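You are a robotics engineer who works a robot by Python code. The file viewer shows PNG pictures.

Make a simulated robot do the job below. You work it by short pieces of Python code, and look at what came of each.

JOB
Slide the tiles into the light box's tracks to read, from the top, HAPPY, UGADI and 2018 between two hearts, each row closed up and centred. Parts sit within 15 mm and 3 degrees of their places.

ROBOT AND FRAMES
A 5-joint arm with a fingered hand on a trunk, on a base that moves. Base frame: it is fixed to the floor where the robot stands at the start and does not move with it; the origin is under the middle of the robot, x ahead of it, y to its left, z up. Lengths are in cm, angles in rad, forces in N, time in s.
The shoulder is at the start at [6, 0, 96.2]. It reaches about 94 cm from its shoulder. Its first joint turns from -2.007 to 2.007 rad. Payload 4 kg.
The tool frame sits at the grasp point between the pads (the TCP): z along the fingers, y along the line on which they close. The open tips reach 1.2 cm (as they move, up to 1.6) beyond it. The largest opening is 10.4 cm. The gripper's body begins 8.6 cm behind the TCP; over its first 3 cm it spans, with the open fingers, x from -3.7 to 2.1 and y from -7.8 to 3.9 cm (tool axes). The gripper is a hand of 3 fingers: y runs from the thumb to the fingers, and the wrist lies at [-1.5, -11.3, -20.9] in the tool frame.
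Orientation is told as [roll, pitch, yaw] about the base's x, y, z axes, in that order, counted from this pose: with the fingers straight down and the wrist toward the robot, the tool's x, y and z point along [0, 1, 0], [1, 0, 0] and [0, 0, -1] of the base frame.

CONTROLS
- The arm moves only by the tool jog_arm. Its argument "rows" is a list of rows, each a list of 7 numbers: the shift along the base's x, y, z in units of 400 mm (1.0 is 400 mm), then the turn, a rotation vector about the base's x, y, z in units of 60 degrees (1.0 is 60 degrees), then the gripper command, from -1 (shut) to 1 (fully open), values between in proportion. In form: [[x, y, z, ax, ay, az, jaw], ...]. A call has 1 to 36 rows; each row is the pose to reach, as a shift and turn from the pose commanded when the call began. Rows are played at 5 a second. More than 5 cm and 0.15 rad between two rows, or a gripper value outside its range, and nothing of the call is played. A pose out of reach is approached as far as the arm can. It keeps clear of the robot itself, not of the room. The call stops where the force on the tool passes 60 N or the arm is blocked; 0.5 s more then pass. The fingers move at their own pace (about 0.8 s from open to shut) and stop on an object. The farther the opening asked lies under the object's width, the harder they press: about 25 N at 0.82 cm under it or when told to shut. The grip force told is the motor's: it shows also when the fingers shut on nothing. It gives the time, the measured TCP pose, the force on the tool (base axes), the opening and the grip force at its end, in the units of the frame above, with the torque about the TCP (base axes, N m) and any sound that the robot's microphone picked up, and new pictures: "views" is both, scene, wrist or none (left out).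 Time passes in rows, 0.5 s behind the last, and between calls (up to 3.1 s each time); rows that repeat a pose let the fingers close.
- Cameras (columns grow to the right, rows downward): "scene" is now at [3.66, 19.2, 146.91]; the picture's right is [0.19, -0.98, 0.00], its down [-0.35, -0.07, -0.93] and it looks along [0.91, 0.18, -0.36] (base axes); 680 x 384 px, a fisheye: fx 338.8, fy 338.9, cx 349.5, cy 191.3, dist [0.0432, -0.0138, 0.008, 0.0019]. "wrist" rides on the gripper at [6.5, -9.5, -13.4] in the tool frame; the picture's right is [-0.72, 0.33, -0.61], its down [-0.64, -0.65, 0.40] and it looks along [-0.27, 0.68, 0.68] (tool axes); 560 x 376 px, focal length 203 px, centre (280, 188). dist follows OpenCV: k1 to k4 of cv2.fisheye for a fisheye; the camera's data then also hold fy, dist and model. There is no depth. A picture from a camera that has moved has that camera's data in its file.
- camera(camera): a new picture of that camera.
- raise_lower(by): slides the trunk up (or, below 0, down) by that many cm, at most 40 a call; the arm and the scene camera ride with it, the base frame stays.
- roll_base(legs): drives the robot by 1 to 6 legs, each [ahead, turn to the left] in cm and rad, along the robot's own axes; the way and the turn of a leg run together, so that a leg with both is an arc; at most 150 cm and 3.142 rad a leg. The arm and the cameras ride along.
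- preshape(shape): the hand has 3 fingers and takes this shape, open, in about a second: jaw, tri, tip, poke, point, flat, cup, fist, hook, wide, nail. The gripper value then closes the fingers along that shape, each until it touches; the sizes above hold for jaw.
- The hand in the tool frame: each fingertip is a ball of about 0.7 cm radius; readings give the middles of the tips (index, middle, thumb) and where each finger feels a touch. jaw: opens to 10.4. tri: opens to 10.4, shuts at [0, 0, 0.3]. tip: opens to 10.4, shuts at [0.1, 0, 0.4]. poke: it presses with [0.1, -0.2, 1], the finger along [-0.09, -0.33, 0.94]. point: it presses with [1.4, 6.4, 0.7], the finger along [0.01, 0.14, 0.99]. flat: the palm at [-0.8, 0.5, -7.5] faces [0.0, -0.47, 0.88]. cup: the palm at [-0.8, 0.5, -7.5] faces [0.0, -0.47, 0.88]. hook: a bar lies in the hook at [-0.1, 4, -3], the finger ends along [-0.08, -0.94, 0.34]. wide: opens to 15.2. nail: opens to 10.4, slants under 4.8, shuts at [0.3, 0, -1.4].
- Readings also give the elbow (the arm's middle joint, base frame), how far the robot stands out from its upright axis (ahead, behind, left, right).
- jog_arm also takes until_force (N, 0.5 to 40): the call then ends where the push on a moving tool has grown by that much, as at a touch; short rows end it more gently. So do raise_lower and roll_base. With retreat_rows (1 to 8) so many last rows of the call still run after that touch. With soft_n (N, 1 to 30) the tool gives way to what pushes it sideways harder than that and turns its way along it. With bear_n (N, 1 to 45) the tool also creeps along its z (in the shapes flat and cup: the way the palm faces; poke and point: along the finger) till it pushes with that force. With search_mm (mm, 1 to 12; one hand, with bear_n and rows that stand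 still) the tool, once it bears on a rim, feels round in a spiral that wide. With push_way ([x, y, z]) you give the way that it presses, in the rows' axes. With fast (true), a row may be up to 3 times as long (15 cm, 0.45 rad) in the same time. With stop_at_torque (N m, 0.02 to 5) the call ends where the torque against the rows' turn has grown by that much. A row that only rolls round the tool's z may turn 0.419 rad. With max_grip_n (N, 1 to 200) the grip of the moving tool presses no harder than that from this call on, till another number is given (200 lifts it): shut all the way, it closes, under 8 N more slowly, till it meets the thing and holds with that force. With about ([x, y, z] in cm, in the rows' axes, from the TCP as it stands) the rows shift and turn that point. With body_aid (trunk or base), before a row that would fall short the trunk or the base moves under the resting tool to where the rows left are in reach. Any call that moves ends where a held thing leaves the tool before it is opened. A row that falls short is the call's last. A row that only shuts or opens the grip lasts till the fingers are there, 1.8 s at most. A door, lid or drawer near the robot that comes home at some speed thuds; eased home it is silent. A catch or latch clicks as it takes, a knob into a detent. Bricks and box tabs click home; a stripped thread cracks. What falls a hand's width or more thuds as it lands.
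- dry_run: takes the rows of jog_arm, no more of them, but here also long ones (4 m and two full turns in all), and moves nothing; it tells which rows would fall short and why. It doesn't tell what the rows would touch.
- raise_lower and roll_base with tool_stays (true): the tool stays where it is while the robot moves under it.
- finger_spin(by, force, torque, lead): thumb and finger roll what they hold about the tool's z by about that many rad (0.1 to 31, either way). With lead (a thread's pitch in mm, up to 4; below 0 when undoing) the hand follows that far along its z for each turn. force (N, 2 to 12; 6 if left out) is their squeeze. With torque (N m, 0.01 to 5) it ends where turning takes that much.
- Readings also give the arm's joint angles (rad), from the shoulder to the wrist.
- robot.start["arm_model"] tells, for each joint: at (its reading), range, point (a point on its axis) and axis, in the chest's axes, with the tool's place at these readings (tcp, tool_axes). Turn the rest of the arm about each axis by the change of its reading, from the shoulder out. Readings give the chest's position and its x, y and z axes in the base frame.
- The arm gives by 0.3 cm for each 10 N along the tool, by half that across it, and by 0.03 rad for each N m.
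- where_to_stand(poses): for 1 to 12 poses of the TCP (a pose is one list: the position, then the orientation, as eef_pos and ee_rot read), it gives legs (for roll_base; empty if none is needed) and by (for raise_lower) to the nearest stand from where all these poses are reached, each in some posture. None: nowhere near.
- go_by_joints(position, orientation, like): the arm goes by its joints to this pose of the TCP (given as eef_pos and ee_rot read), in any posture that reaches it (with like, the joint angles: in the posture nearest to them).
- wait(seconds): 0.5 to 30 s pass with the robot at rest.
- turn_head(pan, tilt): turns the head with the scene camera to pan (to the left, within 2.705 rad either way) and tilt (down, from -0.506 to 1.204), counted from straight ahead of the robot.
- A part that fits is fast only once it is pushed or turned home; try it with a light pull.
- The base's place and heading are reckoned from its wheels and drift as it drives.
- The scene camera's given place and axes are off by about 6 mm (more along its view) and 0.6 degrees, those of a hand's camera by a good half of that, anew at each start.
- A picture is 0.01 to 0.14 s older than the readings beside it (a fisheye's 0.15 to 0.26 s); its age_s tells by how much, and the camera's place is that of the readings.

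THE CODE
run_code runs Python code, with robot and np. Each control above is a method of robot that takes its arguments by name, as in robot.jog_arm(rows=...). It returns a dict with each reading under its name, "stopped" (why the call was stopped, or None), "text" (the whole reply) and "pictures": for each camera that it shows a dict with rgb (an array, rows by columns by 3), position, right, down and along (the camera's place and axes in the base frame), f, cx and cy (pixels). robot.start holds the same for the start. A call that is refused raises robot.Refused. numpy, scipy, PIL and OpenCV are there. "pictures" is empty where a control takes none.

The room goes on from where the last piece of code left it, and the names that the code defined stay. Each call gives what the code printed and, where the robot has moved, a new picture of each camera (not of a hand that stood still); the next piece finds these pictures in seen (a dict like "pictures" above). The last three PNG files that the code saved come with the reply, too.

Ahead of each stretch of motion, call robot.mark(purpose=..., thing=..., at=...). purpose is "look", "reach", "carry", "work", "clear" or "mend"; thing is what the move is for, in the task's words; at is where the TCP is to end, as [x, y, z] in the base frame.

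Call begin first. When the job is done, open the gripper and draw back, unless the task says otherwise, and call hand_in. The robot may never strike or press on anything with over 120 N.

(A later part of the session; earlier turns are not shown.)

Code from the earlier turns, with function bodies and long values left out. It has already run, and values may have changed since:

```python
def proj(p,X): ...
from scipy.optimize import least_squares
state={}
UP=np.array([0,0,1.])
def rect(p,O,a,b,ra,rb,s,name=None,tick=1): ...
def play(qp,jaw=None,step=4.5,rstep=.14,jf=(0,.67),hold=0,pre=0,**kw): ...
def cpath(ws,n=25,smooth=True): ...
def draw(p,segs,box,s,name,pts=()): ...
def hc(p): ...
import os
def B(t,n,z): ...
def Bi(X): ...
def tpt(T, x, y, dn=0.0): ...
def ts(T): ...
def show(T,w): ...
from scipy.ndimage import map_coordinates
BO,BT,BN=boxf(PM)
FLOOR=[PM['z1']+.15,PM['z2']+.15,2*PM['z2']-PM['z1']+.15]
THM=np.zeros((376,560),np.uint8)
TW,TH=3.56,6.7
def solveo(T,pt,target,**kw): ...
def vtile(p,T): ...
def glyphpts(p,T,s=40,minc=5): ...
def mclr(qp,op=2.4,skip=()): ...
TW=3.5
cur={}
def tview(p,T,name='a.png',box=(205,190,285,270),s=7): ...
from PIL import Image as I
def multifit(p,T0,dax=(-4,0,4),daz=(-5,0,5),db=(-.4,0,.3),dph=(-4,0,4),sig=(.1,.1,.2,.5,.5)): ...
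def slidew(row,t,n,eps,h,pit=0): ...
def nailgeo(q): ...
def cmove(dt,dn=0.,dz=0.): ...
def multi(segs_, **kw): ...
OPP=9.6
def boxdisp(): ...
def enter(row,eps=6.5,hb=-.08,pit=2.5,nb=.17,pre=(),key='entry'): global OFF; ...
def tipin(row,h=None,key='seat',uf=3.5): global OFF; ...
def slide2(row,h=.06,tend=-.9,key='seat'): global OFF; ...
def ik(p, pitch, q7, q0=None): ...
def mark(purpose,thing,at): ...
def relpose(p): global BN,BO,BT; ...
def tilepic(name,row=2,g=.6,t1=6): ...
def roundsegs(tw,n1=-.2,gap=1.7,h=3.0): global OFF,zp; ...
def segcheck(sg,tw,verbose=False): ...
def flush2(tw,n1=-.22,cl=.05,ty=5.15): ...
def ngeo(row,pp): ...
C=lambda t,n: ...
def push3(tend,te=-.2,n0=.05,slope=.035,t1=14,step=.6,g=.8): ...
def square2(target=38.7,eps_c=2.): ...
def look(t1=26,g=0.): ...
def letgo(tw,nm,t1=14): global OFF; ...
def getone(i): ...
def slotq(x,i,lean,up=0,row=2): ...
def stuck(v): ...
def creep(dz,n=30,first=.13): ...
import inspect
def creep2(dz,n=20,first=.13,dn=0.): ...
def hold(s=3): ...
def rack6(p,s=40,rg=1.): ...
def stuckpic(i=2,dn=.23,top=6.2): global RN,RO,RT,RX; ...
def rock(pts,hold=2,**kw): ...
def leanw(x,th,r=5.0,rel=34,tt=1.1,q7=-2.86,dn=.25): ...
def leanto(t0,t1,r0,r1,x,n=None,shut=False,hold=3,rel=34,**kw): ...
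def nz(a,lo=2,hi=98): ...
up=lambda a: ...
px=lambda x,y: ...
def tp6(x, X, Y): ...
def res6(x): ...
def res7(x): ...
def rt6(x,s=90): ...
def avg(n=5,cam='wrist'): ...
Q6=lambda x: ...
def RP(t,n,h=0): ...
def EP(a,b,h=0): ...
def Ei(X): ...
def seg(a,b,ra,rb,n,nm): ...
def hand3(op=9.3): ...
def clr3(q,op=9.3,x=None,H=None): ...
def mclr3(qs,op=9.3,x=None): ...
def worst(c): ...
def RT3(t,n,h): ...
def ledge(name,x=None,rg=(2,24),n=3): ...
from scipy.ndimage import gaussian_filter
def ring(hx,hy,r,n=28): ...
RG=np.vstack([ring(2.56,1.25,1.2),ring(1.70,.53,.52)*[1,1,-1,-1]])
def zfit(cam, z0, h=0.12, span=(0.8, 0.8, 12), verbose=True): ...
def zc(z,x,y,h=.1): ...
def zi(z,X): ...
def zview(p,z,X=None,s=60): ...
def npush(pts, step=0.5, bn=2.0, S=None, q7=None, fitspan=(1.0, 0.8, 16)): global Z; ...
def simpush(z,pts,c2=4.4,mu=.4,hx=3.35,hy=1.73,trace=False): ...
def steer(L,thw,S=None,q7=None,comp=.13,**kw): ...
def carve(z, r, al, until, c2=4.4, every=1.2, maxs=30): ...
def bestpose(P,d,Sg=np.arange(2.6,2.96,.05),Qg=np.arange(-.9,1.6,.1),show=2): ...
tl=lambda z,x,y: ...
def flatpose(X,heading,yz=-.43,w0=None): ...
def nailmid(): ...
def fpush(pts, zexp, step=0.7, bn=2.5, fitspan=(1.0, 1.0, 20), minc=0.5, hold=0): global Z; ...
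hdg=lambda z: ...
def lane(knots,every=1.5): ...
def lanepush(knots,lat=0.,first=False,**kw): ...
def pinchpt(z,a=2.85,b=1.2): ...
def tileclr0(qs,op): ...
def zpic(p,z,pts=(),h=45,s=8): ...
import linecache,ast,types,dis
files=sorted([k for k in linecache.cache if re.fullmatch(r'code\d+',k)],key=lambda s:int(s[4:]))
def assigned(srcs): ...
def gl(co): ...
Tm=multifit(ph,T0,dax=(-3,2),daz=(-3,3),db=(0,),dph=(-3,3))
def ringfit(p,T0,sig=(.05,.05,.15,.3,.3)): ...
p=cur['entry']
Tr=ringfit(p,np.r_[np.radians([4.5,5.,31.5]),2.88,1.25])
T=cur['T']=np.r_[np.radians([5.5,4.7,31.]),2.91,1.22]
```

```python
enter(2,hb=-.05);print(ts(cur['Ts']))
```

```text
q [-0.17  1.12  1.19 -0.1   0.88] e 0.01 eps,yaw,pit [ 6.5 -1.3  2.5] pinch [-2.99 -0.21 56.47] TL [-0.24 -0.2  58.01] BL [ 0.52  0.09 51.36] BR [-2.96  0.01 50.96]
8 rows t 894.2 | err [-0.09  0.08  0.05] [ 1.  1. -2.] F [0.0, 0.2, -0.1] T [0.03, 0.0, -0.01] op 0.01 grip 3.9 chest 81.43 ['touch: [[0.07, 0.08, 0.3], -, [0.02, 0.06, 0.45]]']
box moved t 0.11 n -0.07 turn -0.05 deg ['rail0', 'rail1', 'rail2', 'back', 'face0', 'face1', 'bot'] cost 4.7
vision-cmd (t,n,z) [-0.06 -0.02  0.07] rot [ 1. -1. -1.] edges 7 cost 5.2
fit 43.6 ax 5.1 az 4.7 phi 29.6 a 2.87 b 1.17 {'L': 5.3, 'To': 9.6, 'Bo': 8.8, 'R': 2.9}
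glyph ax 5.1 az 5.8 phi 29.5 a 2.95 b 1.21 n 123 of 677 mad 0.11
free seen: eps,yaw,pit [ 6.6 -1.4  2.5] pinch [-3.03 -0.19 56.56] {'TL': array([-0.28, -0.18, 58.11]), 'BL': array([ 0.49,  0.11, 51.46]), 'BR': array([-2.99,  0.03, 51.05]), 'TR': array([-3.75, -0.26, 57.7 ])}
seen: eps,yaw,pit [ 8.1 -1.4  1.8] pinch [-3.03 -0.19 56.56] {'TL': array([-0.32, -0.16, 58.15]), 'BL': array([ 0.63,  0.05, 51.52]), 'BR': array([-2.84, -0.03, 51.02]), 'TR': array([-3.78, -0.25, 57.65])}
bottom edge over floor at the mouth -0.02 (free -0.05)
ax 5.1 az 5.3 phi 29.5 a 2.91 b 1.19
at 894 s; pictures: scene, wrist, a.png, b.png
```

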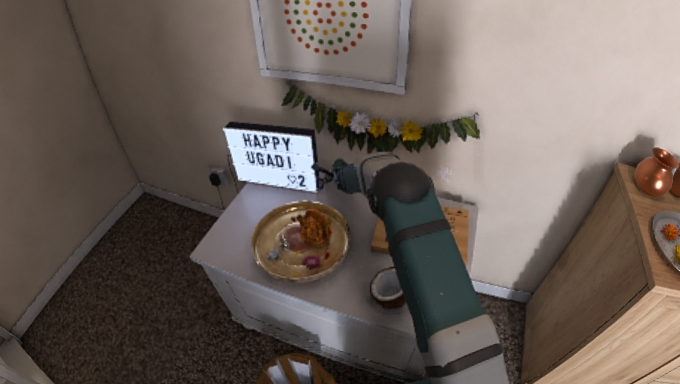

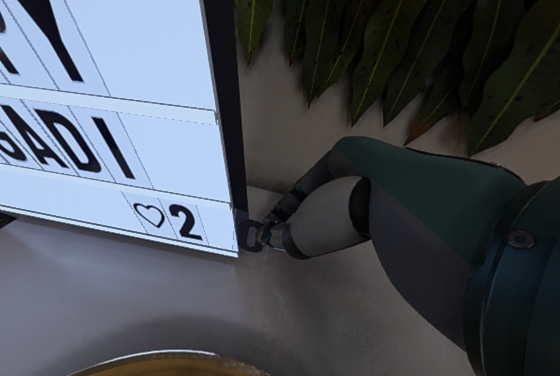

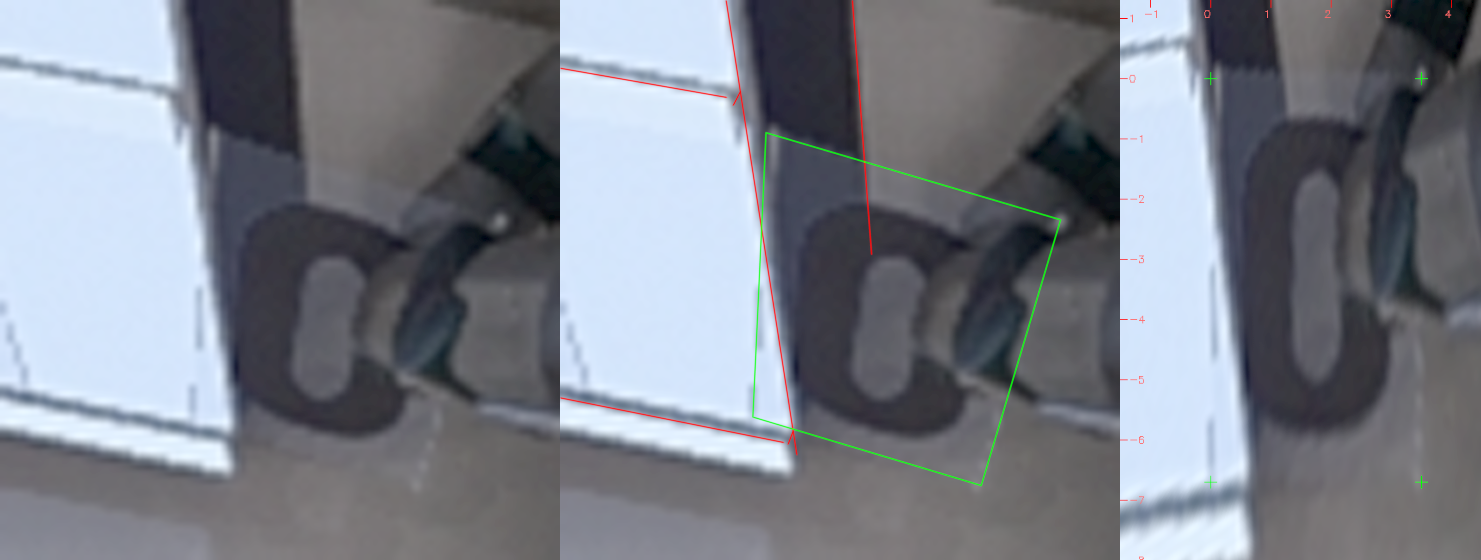

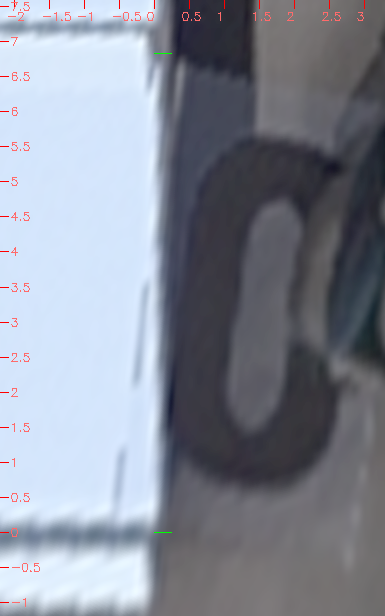

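```python
cur['T']=(cur['T']+cur['Ts'])/2
tipin(2,h=-.05);print(ts(cur['Ts']));boxdisp()
```

```text
q [-0.17  1.13  1.14 -0.01  0.86] e 0.01 eps,yaw,pit [ 5.3 -0.9  0.3] pinch [-2.97  0.04 56.55] TL [-0.18  0.08 58.02] BL [ 0.44  0.11 51.35] BR [-3.05  0.06 51.03]
q [-0.18  1.14  1.09  0.05  0.81] e 0.01 eps,yaw,pit [2.8 1.4 0. ] pinch [-2.27  0.05 56.73] TL [ 0.58 -0.02 58.08] BL [ 0.9  -0.02 51.38] BR [-2.59  0.06 51.21]
5 rows t 895.6 | err [-0.01 -0.13 -0.02] [ 4. -5. -3.] F [-0.7, 0.0, 2.1] T [0.02, 0.02, 0.03] op 0.01 grip 4.4 chest 81.44 ['touch: [[0.17, 0.05, 0.3], -, [0.26, -0.08, 0.33]]']
box moved t -0.02 n -0.04 turn 0.07 deg ['rail0', 'rail1', 'rail2', 'back', 'face0', 'face1', 'bot'] cost 4.1
vision-cmd (t,n,z) [-0.07  0.11 -0.  ] rot [ 5. -5. -4.] edges 7 cost 4.2
fit 46.8 ax 8.4 az 5.8 phi 29.4 a 2.78 b 1.14 {'L': 9.3, 'To': 8.9, 'Bo': 9.6, 'R': 2.0}
glyph ax 7.0 az 6.0 phi 29.8 a 2.92 b 1.17 n 195 of 677 mad 0.20
free seen: eps,yaw,pit [3.2 1.1 0.1] pinch [-2.33  0.17 56.73] {'TL': array([ 0.51,  0.11, 58.1 ]), 'BL': array([ 0.89,  0.12, 51.41]), 'BR': array([-2.61,  0.19, 51.21]), 'TR': array([-2.98,  0.18, 57.9 ])}
seen: eps,yaw,pit [3.8 3.6 0.5] pinch [-2.33  0.17 56.73] {'TL': array([ 0.43, -0.02, 58.07]), 'BL': array([ 0.88,  0.03, 51.38]), 'BR': array([-2.61,  0.26, 51.15]), 'TR': array([-3.05,  0.2 , 57.84])}
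bottom edge over floor at the mouth -0.12 (free -0.09)
ax 7.7 az 5.9 phi 29.6 a 2.85 b 1.15
box from start: end t -0.05 n -0.25, middle t -0.12 n 0.27, turn -2.0
at 896 s; pictures: scene, wrist, a.png, b.png
```

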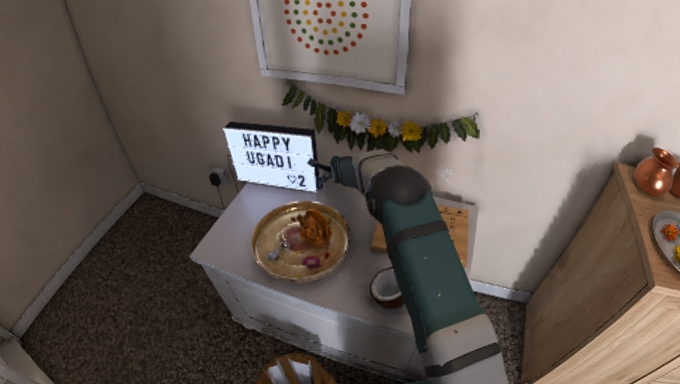

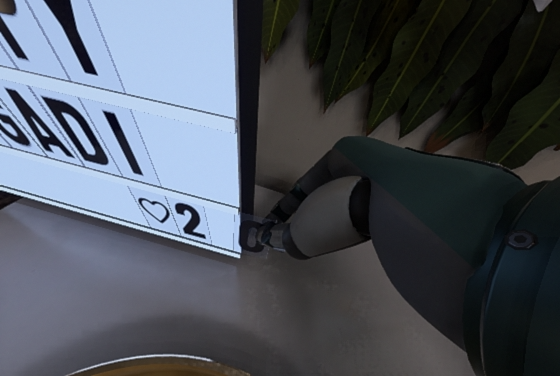

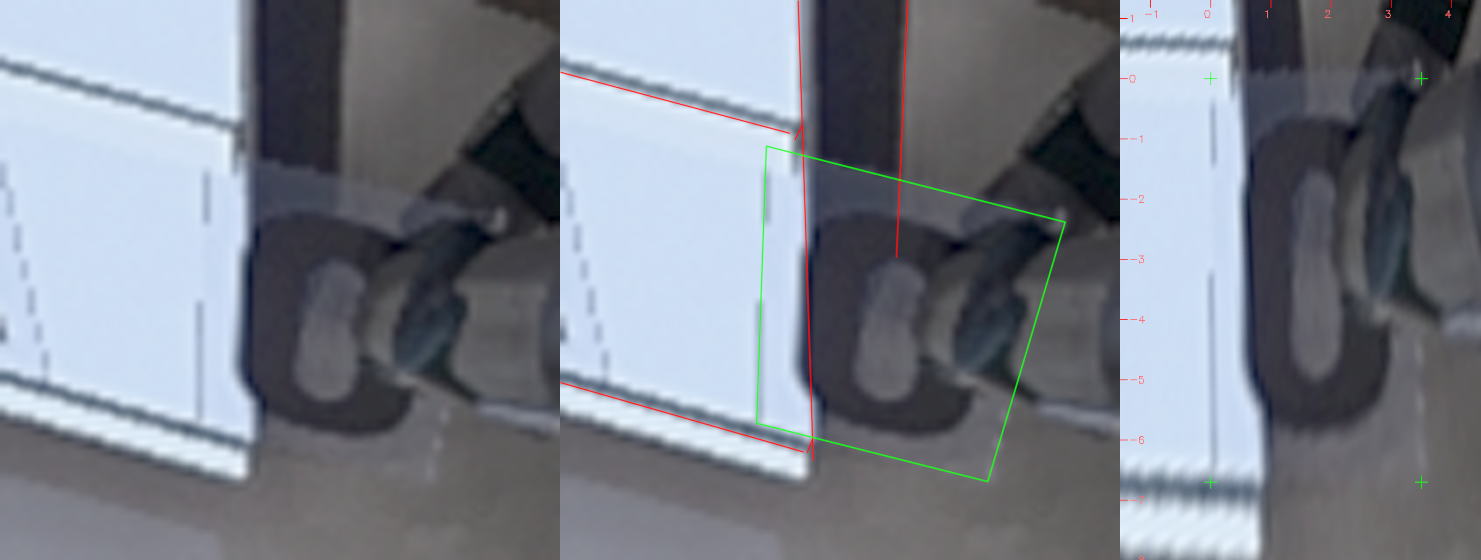

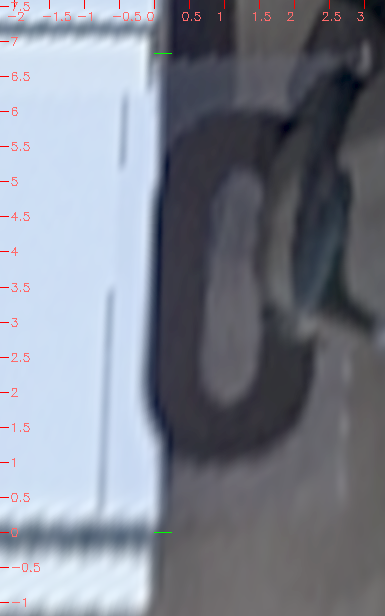

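```python
slide2(2,h=cur['h'][1]+.13,tend=-.88);boxdisp()
```

```text
q [-0.18  1.14  1.1   0.05  0.81] e 0.01 eps,yaw,pit [2.9 1.4 0. ] pinch [-2.15 -0.06 56.86] TL [ 0.69 -0.13 58.21] BL [ 1.03 -0.13 51.52] BR [-2.46 -0.04 51.34]
q [-0.2   1.16  1.05  0.08  0.8 ] e 0.01 eps,yaw,pit [2.4 2.6 0. ] pinch [-0.86 -0.13 56.98] TL [ 2.   -0.26 58.3 ] BL [ 2.28 -0.26 51.61] BR [-1.22 -0.1  51.46]
7 rows t 897.3 | err [-0.11 -0.18 -0.12] [ 4. -5. -4.] F [0.6, -0.5, -0.5] T [0.04, 0.02, 0.01] op 0.01 grip 4.0 chest 81.43 ['touch: [[0.07, 0.13, 0.39], -, [0.08, 0.02, 0.28]]']
box moved t -0.07 n 0.07 turn -0.07 deg ['rail0', 'rail1', 'rail2', 'back', 'face0', 'face1', 'bot'] cost 6.5
vision-cmd (t,n,z) [-0.1   0.05 -0.09] rot [ 7. -5. -4.] edges 7 cost 6.5
seen: eps,yaw,pit [2.9 2.4 0. ] pinch [-0.96 -0.12 56.89] {'TL': array([ 1.88, -0.25, 58.24]), 'BL': array([ 2.23, -0.25, 51.55]), 'BR': array([-1.27, -0.1 , 51.38]), 'TR': array([-1.61, -0.1 , 58.07])}
box from start: end t -0.09 n -0.20, middle t -0.17 n 0.33, turn -2.0
at 897 s; pictures: scene, wrist, a.png, b.png
```

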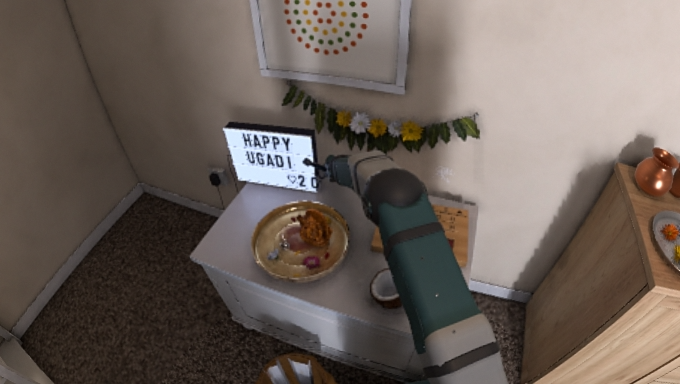

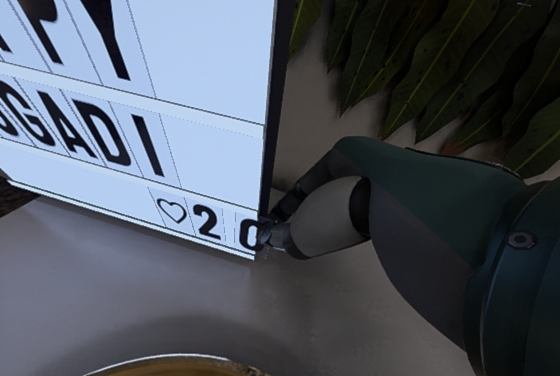

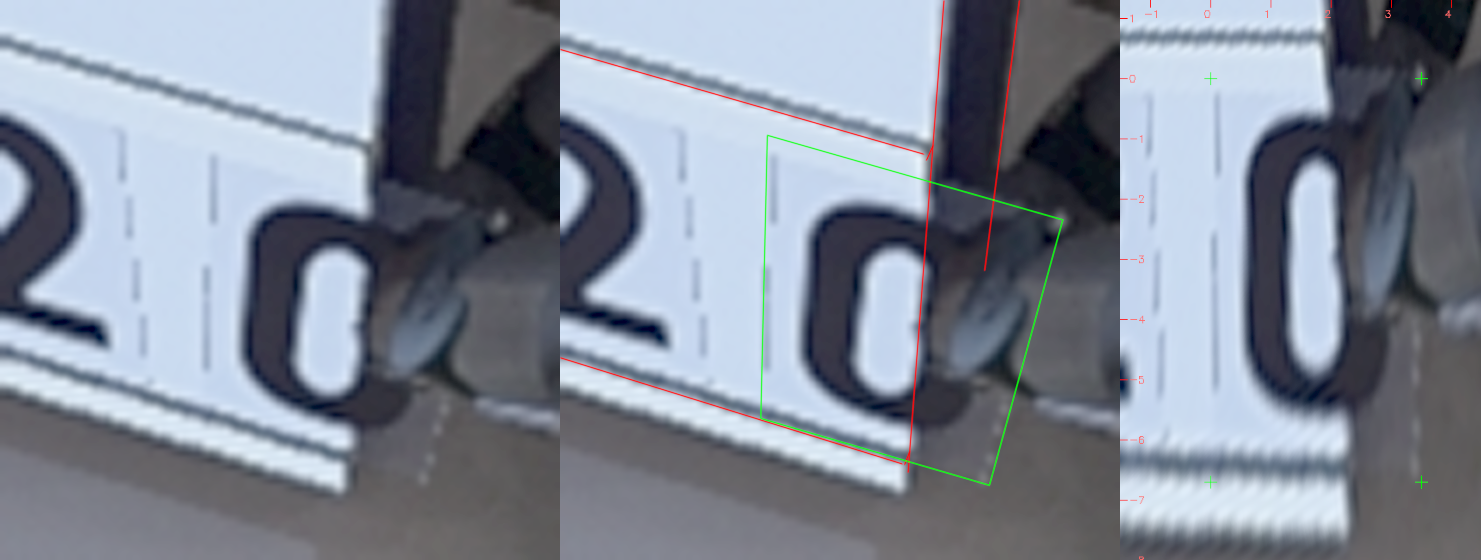

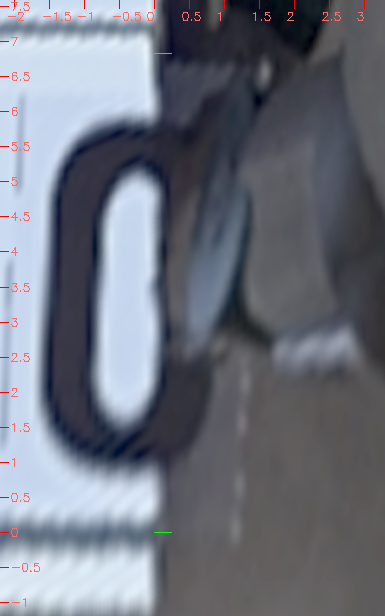

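```python
letgo(-1.35,'0')
```

```text
2 rows t 898.7 | err [-0.1 -0.2 -0.1] [ 7. -4. -6.] F [0.1, -0.2, -0.6] T [0.01, 0.0, 0.04] op 2.61 grip 0.0 chest 81.43 ['mean force: [0.11, 0.07, -0.14]']
17 {'box': (1.5, 'i1'), 'wall': (4.4, 'i3'), 'idol': (1.9, 'cam'), 'plate': (2.5, 't1'), 'table': (3.6, 'thumb'), 'coco': (18.9, 'fore')} tile (0.75, 'i1')
29 rows t 904.9 | err [-0.11 -0.15 -0.03] [-1.  0. -2.] F [-0.5, 0.3, 0.5] T [0.01, 0.02, 0.0] op 9.6 grip 0.0 chest 81.43 []
None
box moved t -0.03 n -0.05 turn 0.23 deg ['rail0', 'rail1', 'rail2', 'left2', 'bot'] cost 12.5
vision-cmd (t,n,z) [-0.1  -0.02 -0.06] rot [ 1. -1. -2.] edges 5 cost 12.5
nail corner [-0.74 -0.06 54.14] nominal [-0.53  0.01 54.1 ] tips [0.01 5.25 0.33]
box from start: end t -0.10 n -0.23, middle t -0.17 n 0.26, turn -1.9
at 905 s; pictures: scene, wrist, a.png
```

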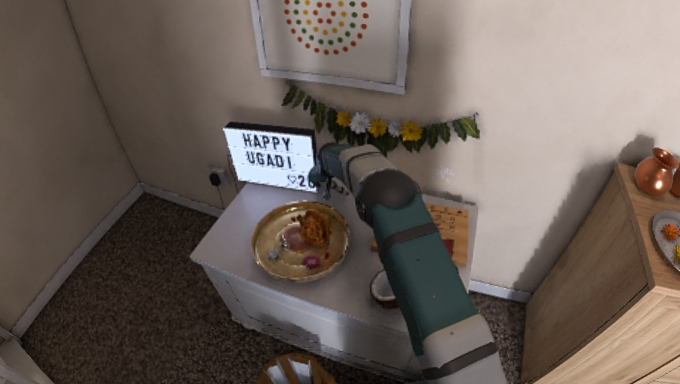

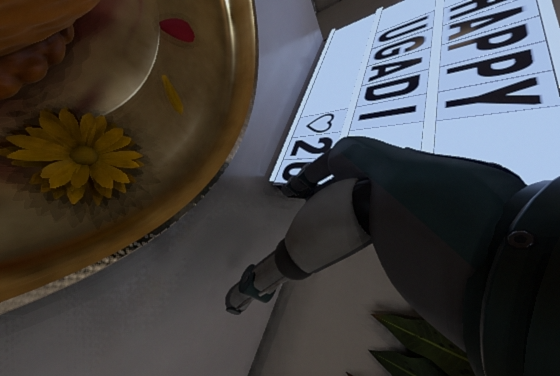

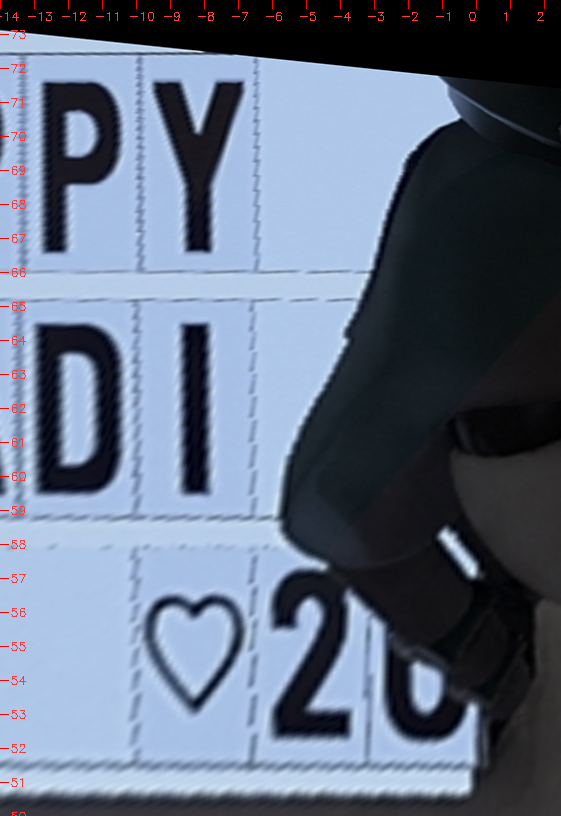

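```python
push3(3.0,te=-.15,n0=.04,slope=.025,t1=16)
```

```text
9 rows t 907.2 | err [ 0.03 -0.07 -0.11] [ 3.  4. -5.] F [0.0, 1.4, -0.4] T [-0.02, -0.01, 0.04] op 9.48 grip 0.0 chest 81.43 ['touch: [[-0.44, 6.01, 0.71], -, -]']
[0.04, 5.48, 0.34] [[-0.44, 6.01, 0.71], None, None]
box moved t 0.34 n 0.23 turn 0.45 deg ['rail0', 'rail1', 'rail2', 'left1', 'face2', 'left2', 'bot'] cost 12.6
vision-cmd (t,n,z) [ 0.01  0.01 -0.11] rot [ 5.  4. -5.] edges 7 cost 12.9
nail corner [ 2.85 -0.   54.04] nominal [ 2.85 -0.01 54.04] tips [0.04 5.48 0.34]
box from start: end t 0.16 n -0.04, middle t 0.10 n 0.36, turn -1.5
at 907 s; pictures: scene, wrist, a.png
```

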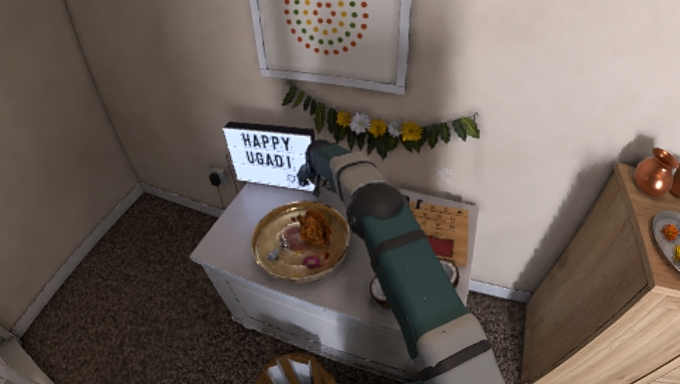

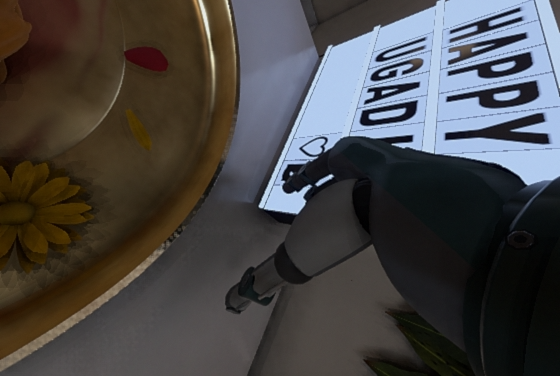

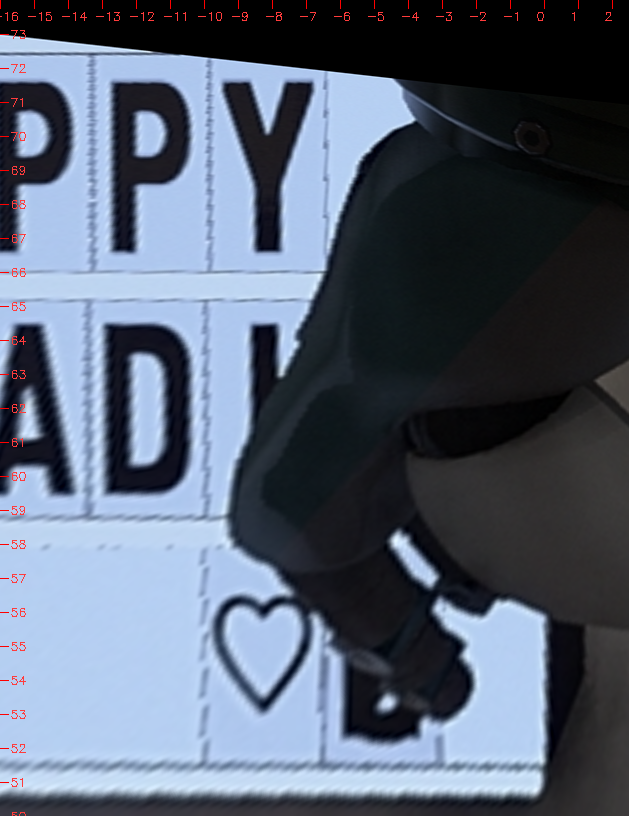

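```python
p=cur['push'];pa=avg(6);cam=dict(p['lcam']);cam['rgb']=pa['rgb']
a=draw(cam,[],(270,130,340,215),11,None)
rect(cam,B(0,-.1,FLOOR[2]),-BT,UP,(-11,1),(-.8,7.5),100,'t.png',1);b=np.array(I.open('t.png'));os.remove('t.png')
I.fromarray(a).save('a.png');I.fromarray(b).save('b.png');print(Bi(cam['position']))
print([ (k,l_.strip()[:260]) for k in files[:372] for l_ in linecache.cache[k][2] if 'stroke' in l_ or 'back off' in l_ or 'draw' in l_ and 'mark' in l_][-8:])
```

```text
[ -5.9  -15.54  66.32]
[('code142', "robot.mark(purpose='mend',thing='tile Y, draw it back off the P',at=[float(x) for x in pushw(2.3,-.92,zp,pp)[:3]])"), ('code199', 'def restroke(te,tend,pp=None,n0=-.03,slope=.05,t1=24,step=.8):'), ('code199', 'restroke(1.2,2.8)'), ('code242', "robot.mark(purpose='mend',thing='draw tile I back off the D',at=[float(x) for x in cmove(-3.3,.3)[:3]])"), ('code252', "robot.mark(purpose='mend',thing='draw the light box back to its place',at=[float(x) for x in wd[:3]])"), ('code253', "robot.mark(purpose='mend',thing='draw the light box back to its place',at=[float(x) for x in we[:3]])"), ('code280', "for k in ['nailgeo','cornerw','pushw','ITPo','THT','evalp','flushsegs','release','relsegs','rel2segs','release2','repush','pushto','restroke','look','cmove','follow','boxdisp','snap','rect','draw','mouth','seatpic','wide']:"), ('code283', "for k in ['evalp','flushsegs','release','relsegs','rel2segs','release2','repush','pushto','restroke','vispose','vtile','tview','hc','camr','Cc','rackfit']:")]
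at 907 s; pictures: a.png, b.png
```

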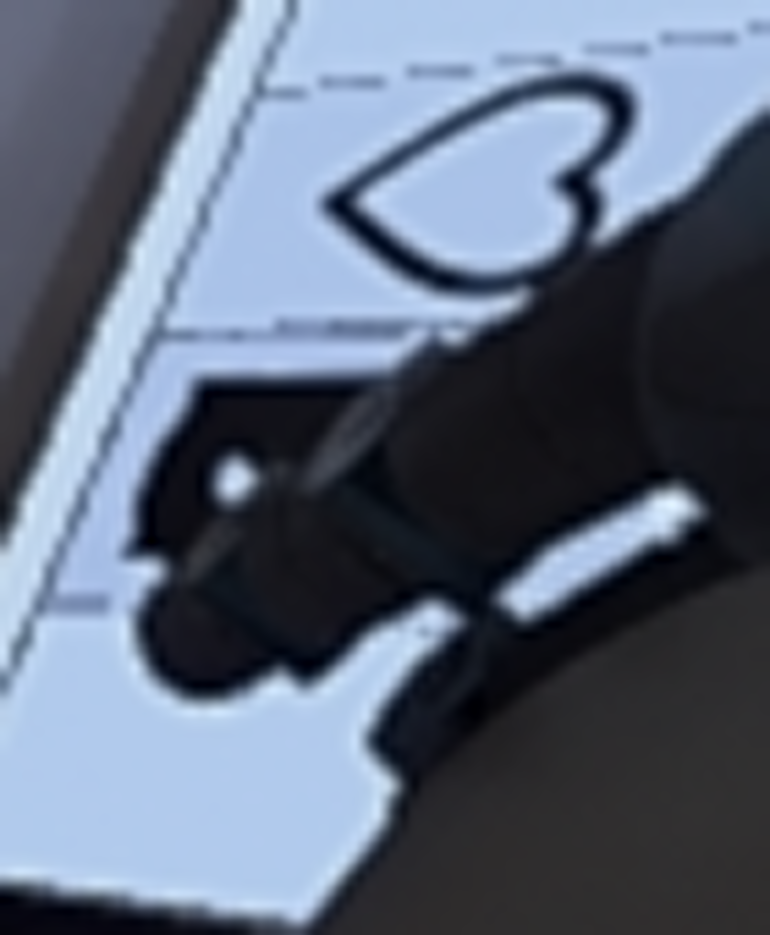

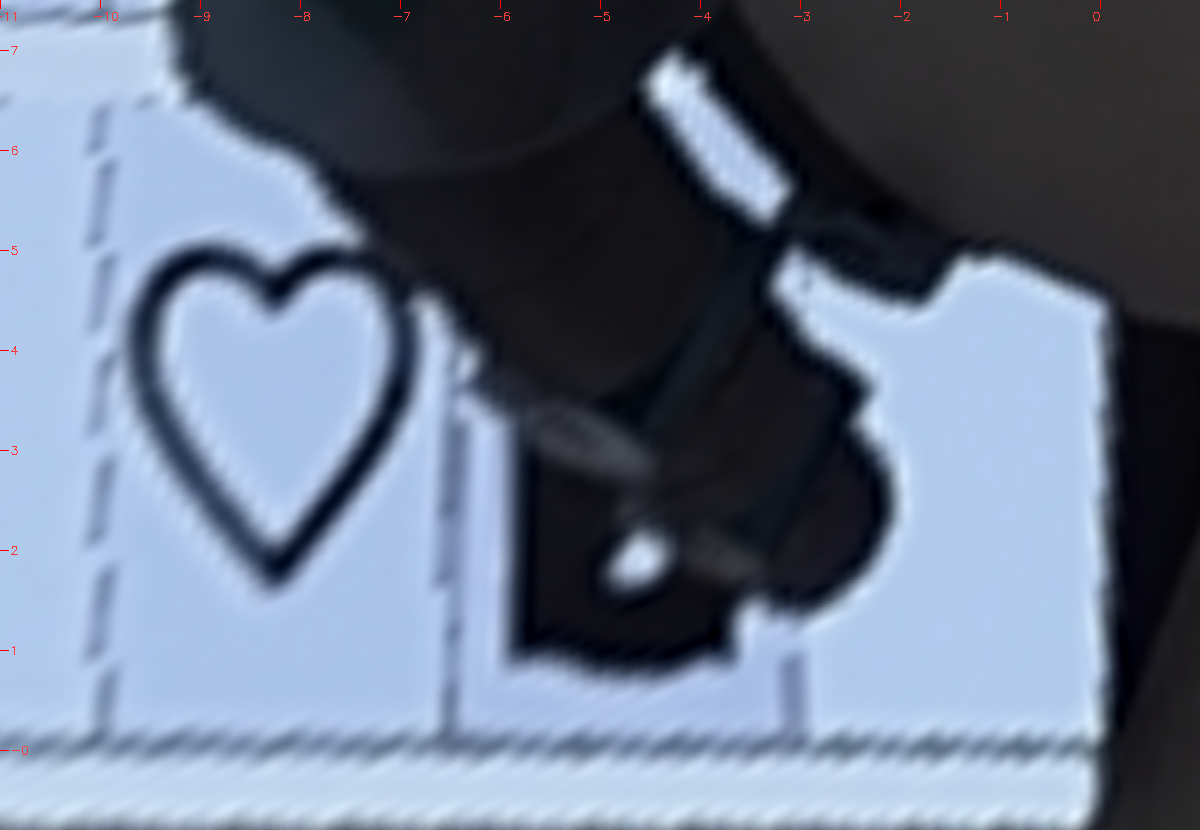

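```python
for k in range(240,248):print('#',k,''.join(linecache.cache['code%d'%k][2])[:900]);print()
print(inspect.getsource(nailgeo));print(nailgeo(state['qc']))
```

```text
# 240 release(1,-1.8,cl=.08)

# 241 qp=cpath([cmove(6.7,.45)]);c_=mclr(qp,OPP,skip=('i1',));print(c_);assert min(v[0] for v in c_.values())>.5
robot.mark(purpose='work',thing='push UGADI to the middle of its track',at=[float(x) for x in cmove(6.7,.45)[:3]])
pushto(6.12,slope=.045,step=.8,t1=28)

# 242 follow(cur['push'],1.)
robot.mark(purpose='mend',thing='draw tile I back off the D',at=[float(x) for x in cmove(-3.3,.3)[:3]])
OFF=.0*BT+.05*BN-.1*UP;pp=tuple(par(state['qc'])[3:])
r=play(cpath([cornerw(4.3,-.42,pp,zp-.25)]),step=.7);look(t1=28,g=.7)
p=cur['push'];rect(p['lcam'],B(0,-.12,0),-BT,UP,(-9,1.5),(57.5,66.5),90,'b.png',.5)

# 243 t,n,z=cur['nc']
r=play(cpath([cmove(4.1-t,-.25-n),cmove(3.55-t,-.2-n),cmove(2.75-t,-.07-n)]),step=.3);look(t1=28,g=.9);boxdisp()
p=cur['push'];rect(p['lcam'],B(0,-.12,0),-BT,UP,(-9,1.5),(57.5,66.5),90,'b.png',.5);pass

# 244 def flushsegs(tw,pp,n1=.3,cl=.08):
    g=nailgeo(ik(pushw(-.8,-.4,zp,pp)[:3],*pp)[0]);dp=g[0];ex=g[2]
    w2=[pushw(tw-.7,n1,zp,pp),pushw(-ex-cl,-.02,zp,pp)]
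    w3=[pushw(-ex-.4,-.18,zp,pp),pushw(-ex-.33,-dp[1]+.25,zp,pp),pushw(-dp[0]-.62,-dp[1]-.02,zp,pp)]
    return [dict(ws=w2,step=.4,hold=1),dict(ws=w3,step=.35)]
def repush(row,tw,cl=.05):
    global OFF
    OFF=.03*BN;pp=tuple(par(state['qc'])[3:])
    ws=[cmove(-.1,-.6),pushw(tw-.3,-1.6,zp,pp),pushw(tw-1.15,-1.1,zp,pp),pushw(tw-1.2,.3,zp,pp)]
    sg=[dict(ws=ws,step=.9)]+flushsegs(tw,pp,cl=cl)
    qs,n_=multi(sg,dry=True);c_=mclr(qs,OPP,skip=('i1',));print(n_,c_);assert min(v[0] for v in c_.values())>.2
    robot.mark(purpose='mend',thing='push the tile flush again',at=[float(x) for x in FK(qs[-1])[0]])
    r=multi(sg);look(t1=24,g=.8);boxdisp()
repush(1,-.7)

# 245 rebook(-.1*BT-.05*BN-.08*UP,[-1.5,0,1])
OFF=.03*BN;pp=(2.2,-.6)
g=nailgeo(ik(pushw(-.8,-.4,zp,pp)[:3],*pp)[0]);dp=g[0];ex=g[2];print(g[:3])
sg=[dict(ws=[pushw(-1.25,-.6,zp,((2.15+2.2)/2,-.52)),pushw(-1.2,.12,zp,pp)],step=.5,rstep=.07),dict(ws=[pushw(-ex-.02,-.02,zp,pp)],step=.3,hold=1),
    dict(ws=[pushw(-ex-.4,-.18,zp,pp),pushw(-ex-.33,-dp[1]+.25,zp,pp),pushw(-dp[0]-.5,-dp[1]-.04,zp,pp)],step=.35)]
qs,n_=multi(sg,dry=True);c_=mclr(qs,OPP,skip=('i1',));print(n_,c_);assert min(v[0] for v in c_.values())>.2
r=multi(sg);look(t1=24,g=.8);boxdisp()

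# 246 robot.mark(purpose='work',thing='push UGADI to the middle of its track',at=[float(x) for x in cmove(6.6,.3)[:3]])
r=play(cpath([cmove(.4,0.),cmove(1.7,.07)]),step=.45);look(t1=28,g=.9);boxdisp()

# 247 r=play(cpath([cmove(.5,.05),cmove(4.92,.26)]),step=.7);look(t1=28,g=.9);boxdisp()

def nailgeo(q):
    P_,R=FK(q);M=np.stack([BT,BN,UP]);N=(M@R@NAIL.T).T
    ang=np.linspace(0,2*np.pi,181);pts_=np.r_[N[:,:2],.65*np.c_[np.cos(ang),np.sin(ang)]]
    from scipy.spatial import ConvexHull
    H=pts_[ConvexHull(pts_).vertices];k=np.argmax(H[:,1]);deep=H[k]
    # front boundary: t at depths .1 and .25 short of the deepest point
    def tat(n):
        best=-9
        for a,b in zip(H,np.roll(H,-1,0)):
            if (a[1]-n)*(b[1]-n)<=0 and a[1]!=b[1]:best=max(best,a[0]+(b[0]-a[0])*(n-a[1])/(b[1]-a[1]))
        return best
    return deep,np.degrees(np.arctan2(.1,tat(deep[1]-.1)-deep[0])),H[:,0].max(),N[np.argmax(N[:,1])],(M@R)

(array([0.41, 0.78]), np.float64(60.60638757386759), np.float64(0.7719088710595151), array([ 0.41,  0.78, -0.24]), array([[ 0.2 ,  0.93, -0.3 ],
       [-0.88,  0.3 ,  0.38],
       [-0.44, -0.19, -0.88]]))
at 907 s; pictures: none, as the robot has not moved
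```

```python
t,n,z=cur['nc'];mark('mend','draw tile 0 back off the 2',cmove(0,0))
ws=[cmove(-.2,-.45),cmove(.6,-.8),cmove(7.-t,-.7),cmove(7.5-t,-.42)]
qs=cpath(ws);c_=mclr(qs,OPP,skip=('i1',));print(c_);assert min(v[0] for v in c_.values())>.3
r=play(qs,step=.9);print(r.get('touch'));look(t1=16,g=.7);boxdisp()
p=cur['push'];rect(p['lcam'],B(0,-.1,FLOOR[2]),-BT,UP,(-11,1),(-.8,7.5),100,'b.png',1)
```

```text
{'box': (0.9, 'mid'), 'wall': (11.5, 'p2'), 'idol': (1.3, 'cam'), 'plate': (3.5, 't1'), 'table': (4.1, 'i1'), 'coco': (21.7, 'fore')}
8 rows t 909.3 | err [-0.23 -0.08 -0.12] [ 3.  4. -4.] F [-0.5, -0.1, -0.1] T [0.0, 0.01, -0.04] op 9.48 grip 0.1 chest 81.44 []
None
box moved t -0.06 n -0.15 turn -0.03 deg ['rail0', 'rail1', 'rail2', 'back', 'left0', 'face1', 'left1', 'left2', 'bot'] cost 17.3
vision-cmd (t,n,z) [-0.18 -0.16 -0.13] rot [ 5.  5. -4.] edges 9 cost 17.5
nail corner [ 7.39 -0.46 54.  ] nominal [ 7.36 -0.47 54.01] tips [0.01 5.53 0.24]
box from start: end t 0.12 n -0.14, middle t 0.06 n 0.26, turn -1.6
at 909 s; pictures: scene, wrist, a.png, b.png
```

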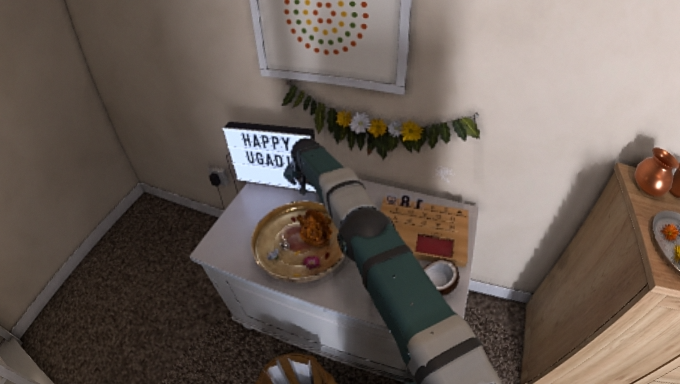

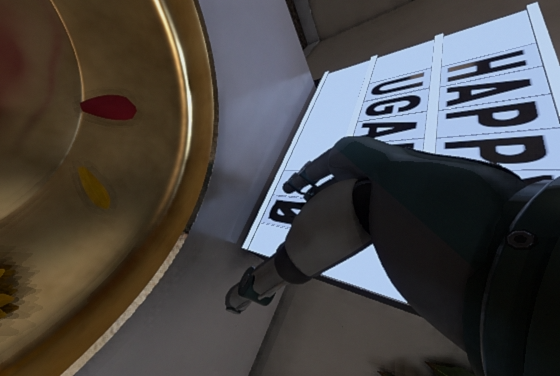

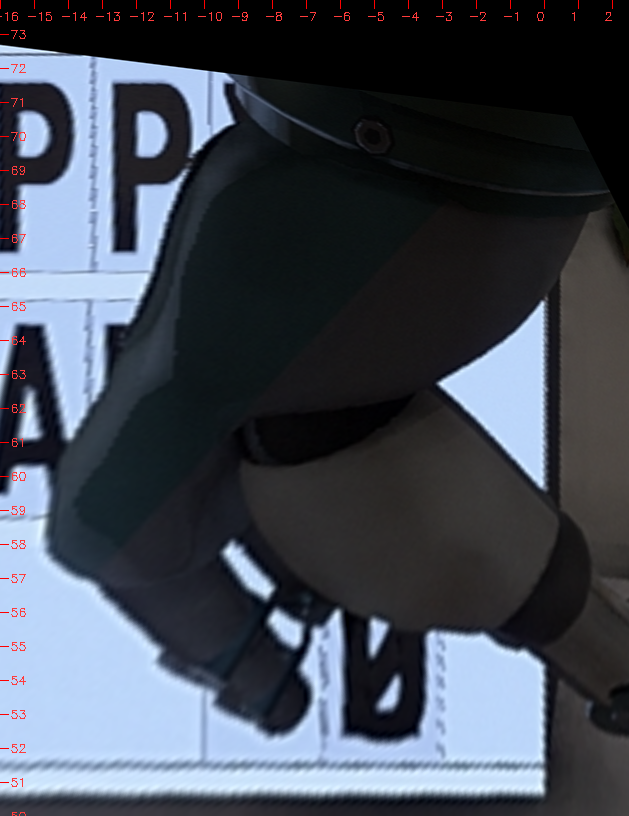

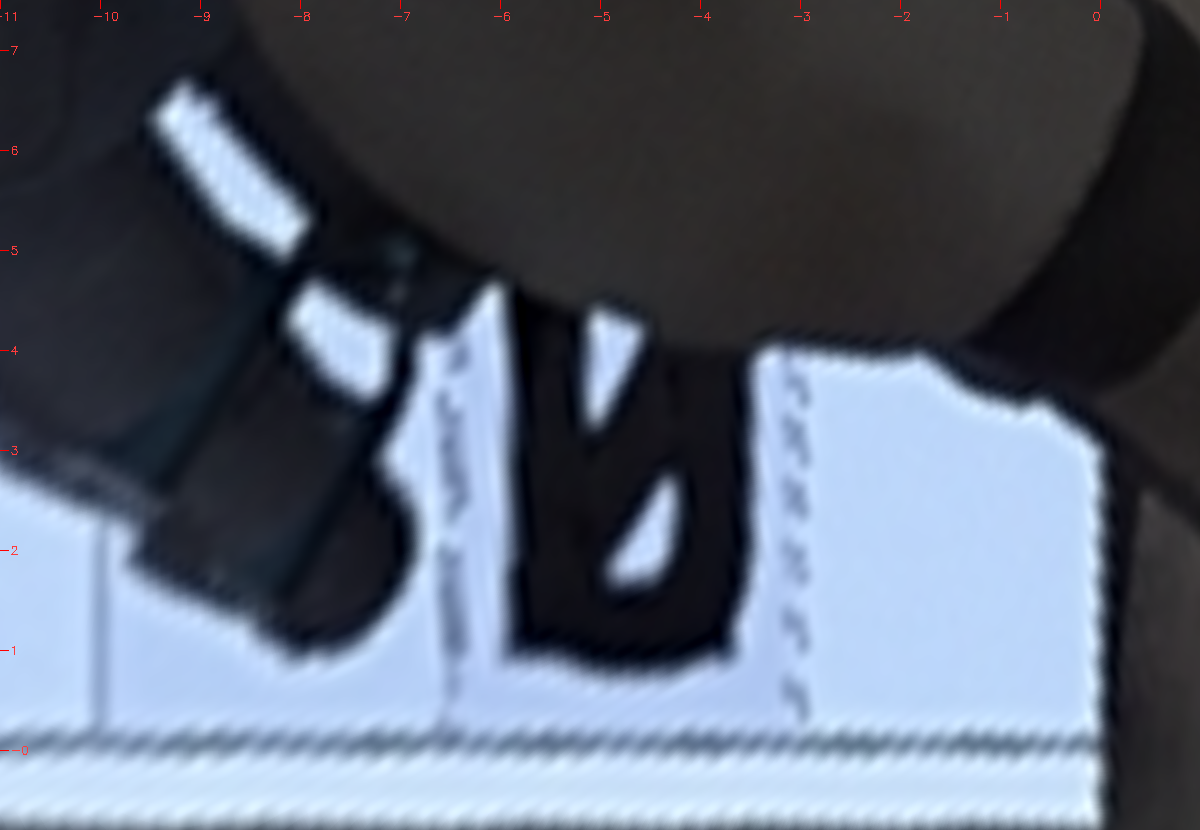

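```python
import inspect
look(t1=16,g=.8)
from PIL import Image
Image.fromarray(cur['push']['rgb']).resize((1120,752),Image.LANCZOS).save('b.png')
```

```text
box moved t -0.02 n -0.04 turn -0.01 deg ['rail0', 'rail1', 'rail2', 'back', 'left0', 'face1', 'left1', 'left2', 'bot'] cost 17.4
vision-cmd (t,n,z) [-0.2  -0.19 -0.13] rot [ 5.  5. -4.] edges 9 cost 17.4
nail corner [ 7.39 -0.46 54.  ] nominal [ 7.36 -0.47 54.01] tips [0.01 5.53 0.24]
at 909 s; pictures: a.png, b.png
```

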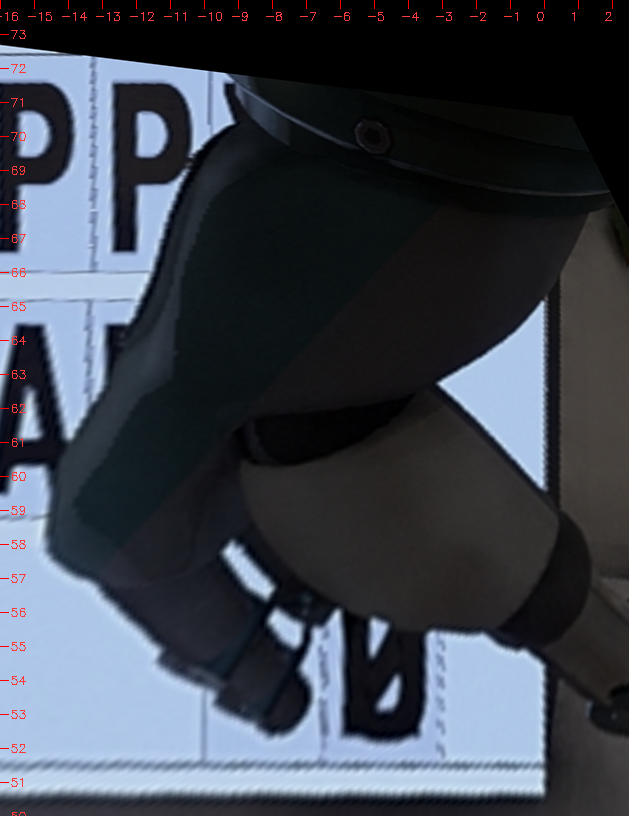

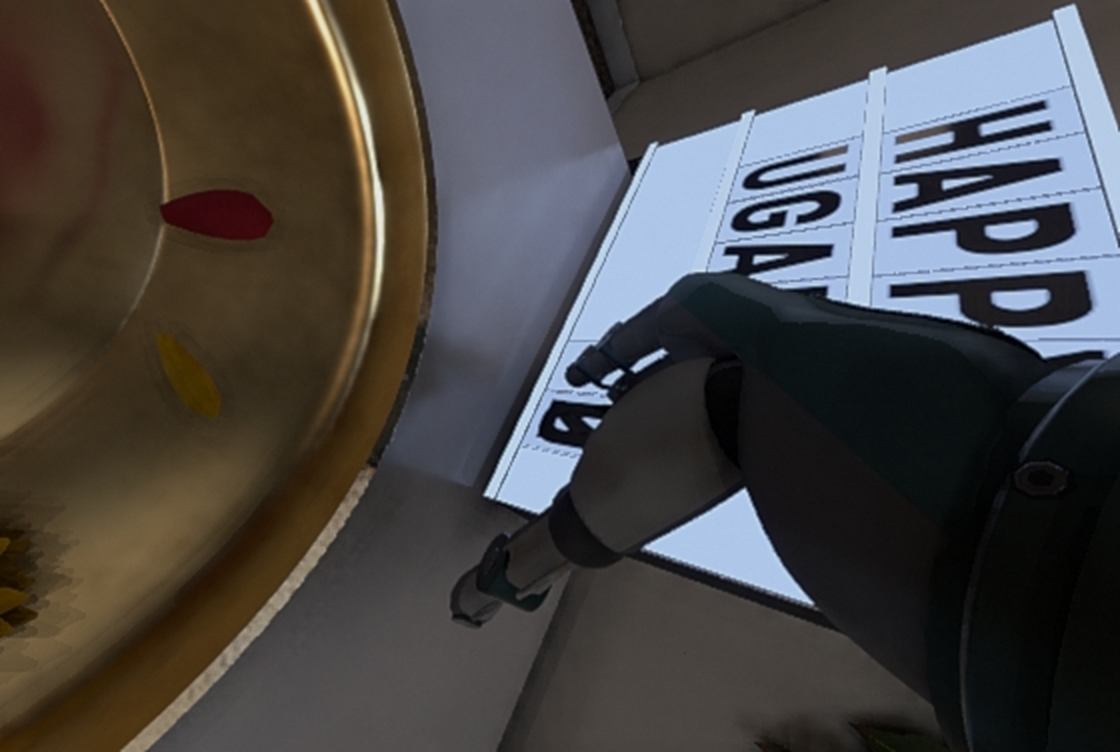

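```python
t,n,z=cur['nc']
ws=[cmove(6.95-t,-.13-n),cmove(5.0-t,-.12-n)]
mark('mend','draw tile 0 back off tile 2',ws[-1])
r=multi([dict(ws=ws[:1],step=.25),dict(ws=ws[1:],step=.3)]);print(r['fingertips'][0],r.get('touch'))
look(t1=16,g=.8);boxdisp()
Image.fromarray(cur['push']['rgb']).resize((1120,752),Image.LANCZOS).save('b.png')
```

```text
11 rows t 912.0 | err [ 0.12  0.06 -0.2 ] [-2.  6.  3.] F [-0.5, 1.2, 0.3] T [0.0, -0.01, 0.07] op 9.37 grip 0.1 chest 81.43 ['touch: [[-0.46, 5.98, 0.75], -, -]']
[-0.04, 5.4, 0.39] [[-0.46, 5.98, 0.75], None, None]
box moved t 0.12 n 0.18 turn 0.09 deg ['rail0', 'rail1', 'rail2', 'back', 'left0', 'face1', 'left1', 'face2', 'left2', 'bot'] cost 13.8
vision-cmd (t,n,z) [ 0.1   0.03 -0.1 ] rot [0. 5. 2.] edges 10 cost 13.8
nail corner [ 5.15 -0.08 54.03] nominal [ 5.19 -0.08 54.02] tips [-0.04  5.4   0.39]
box from start: end t 0.19 n -0.04, middle t 0.14 n 0.35, turn -1.5
at 912 s; pictures: scene, wrist, a.png, b.png
```

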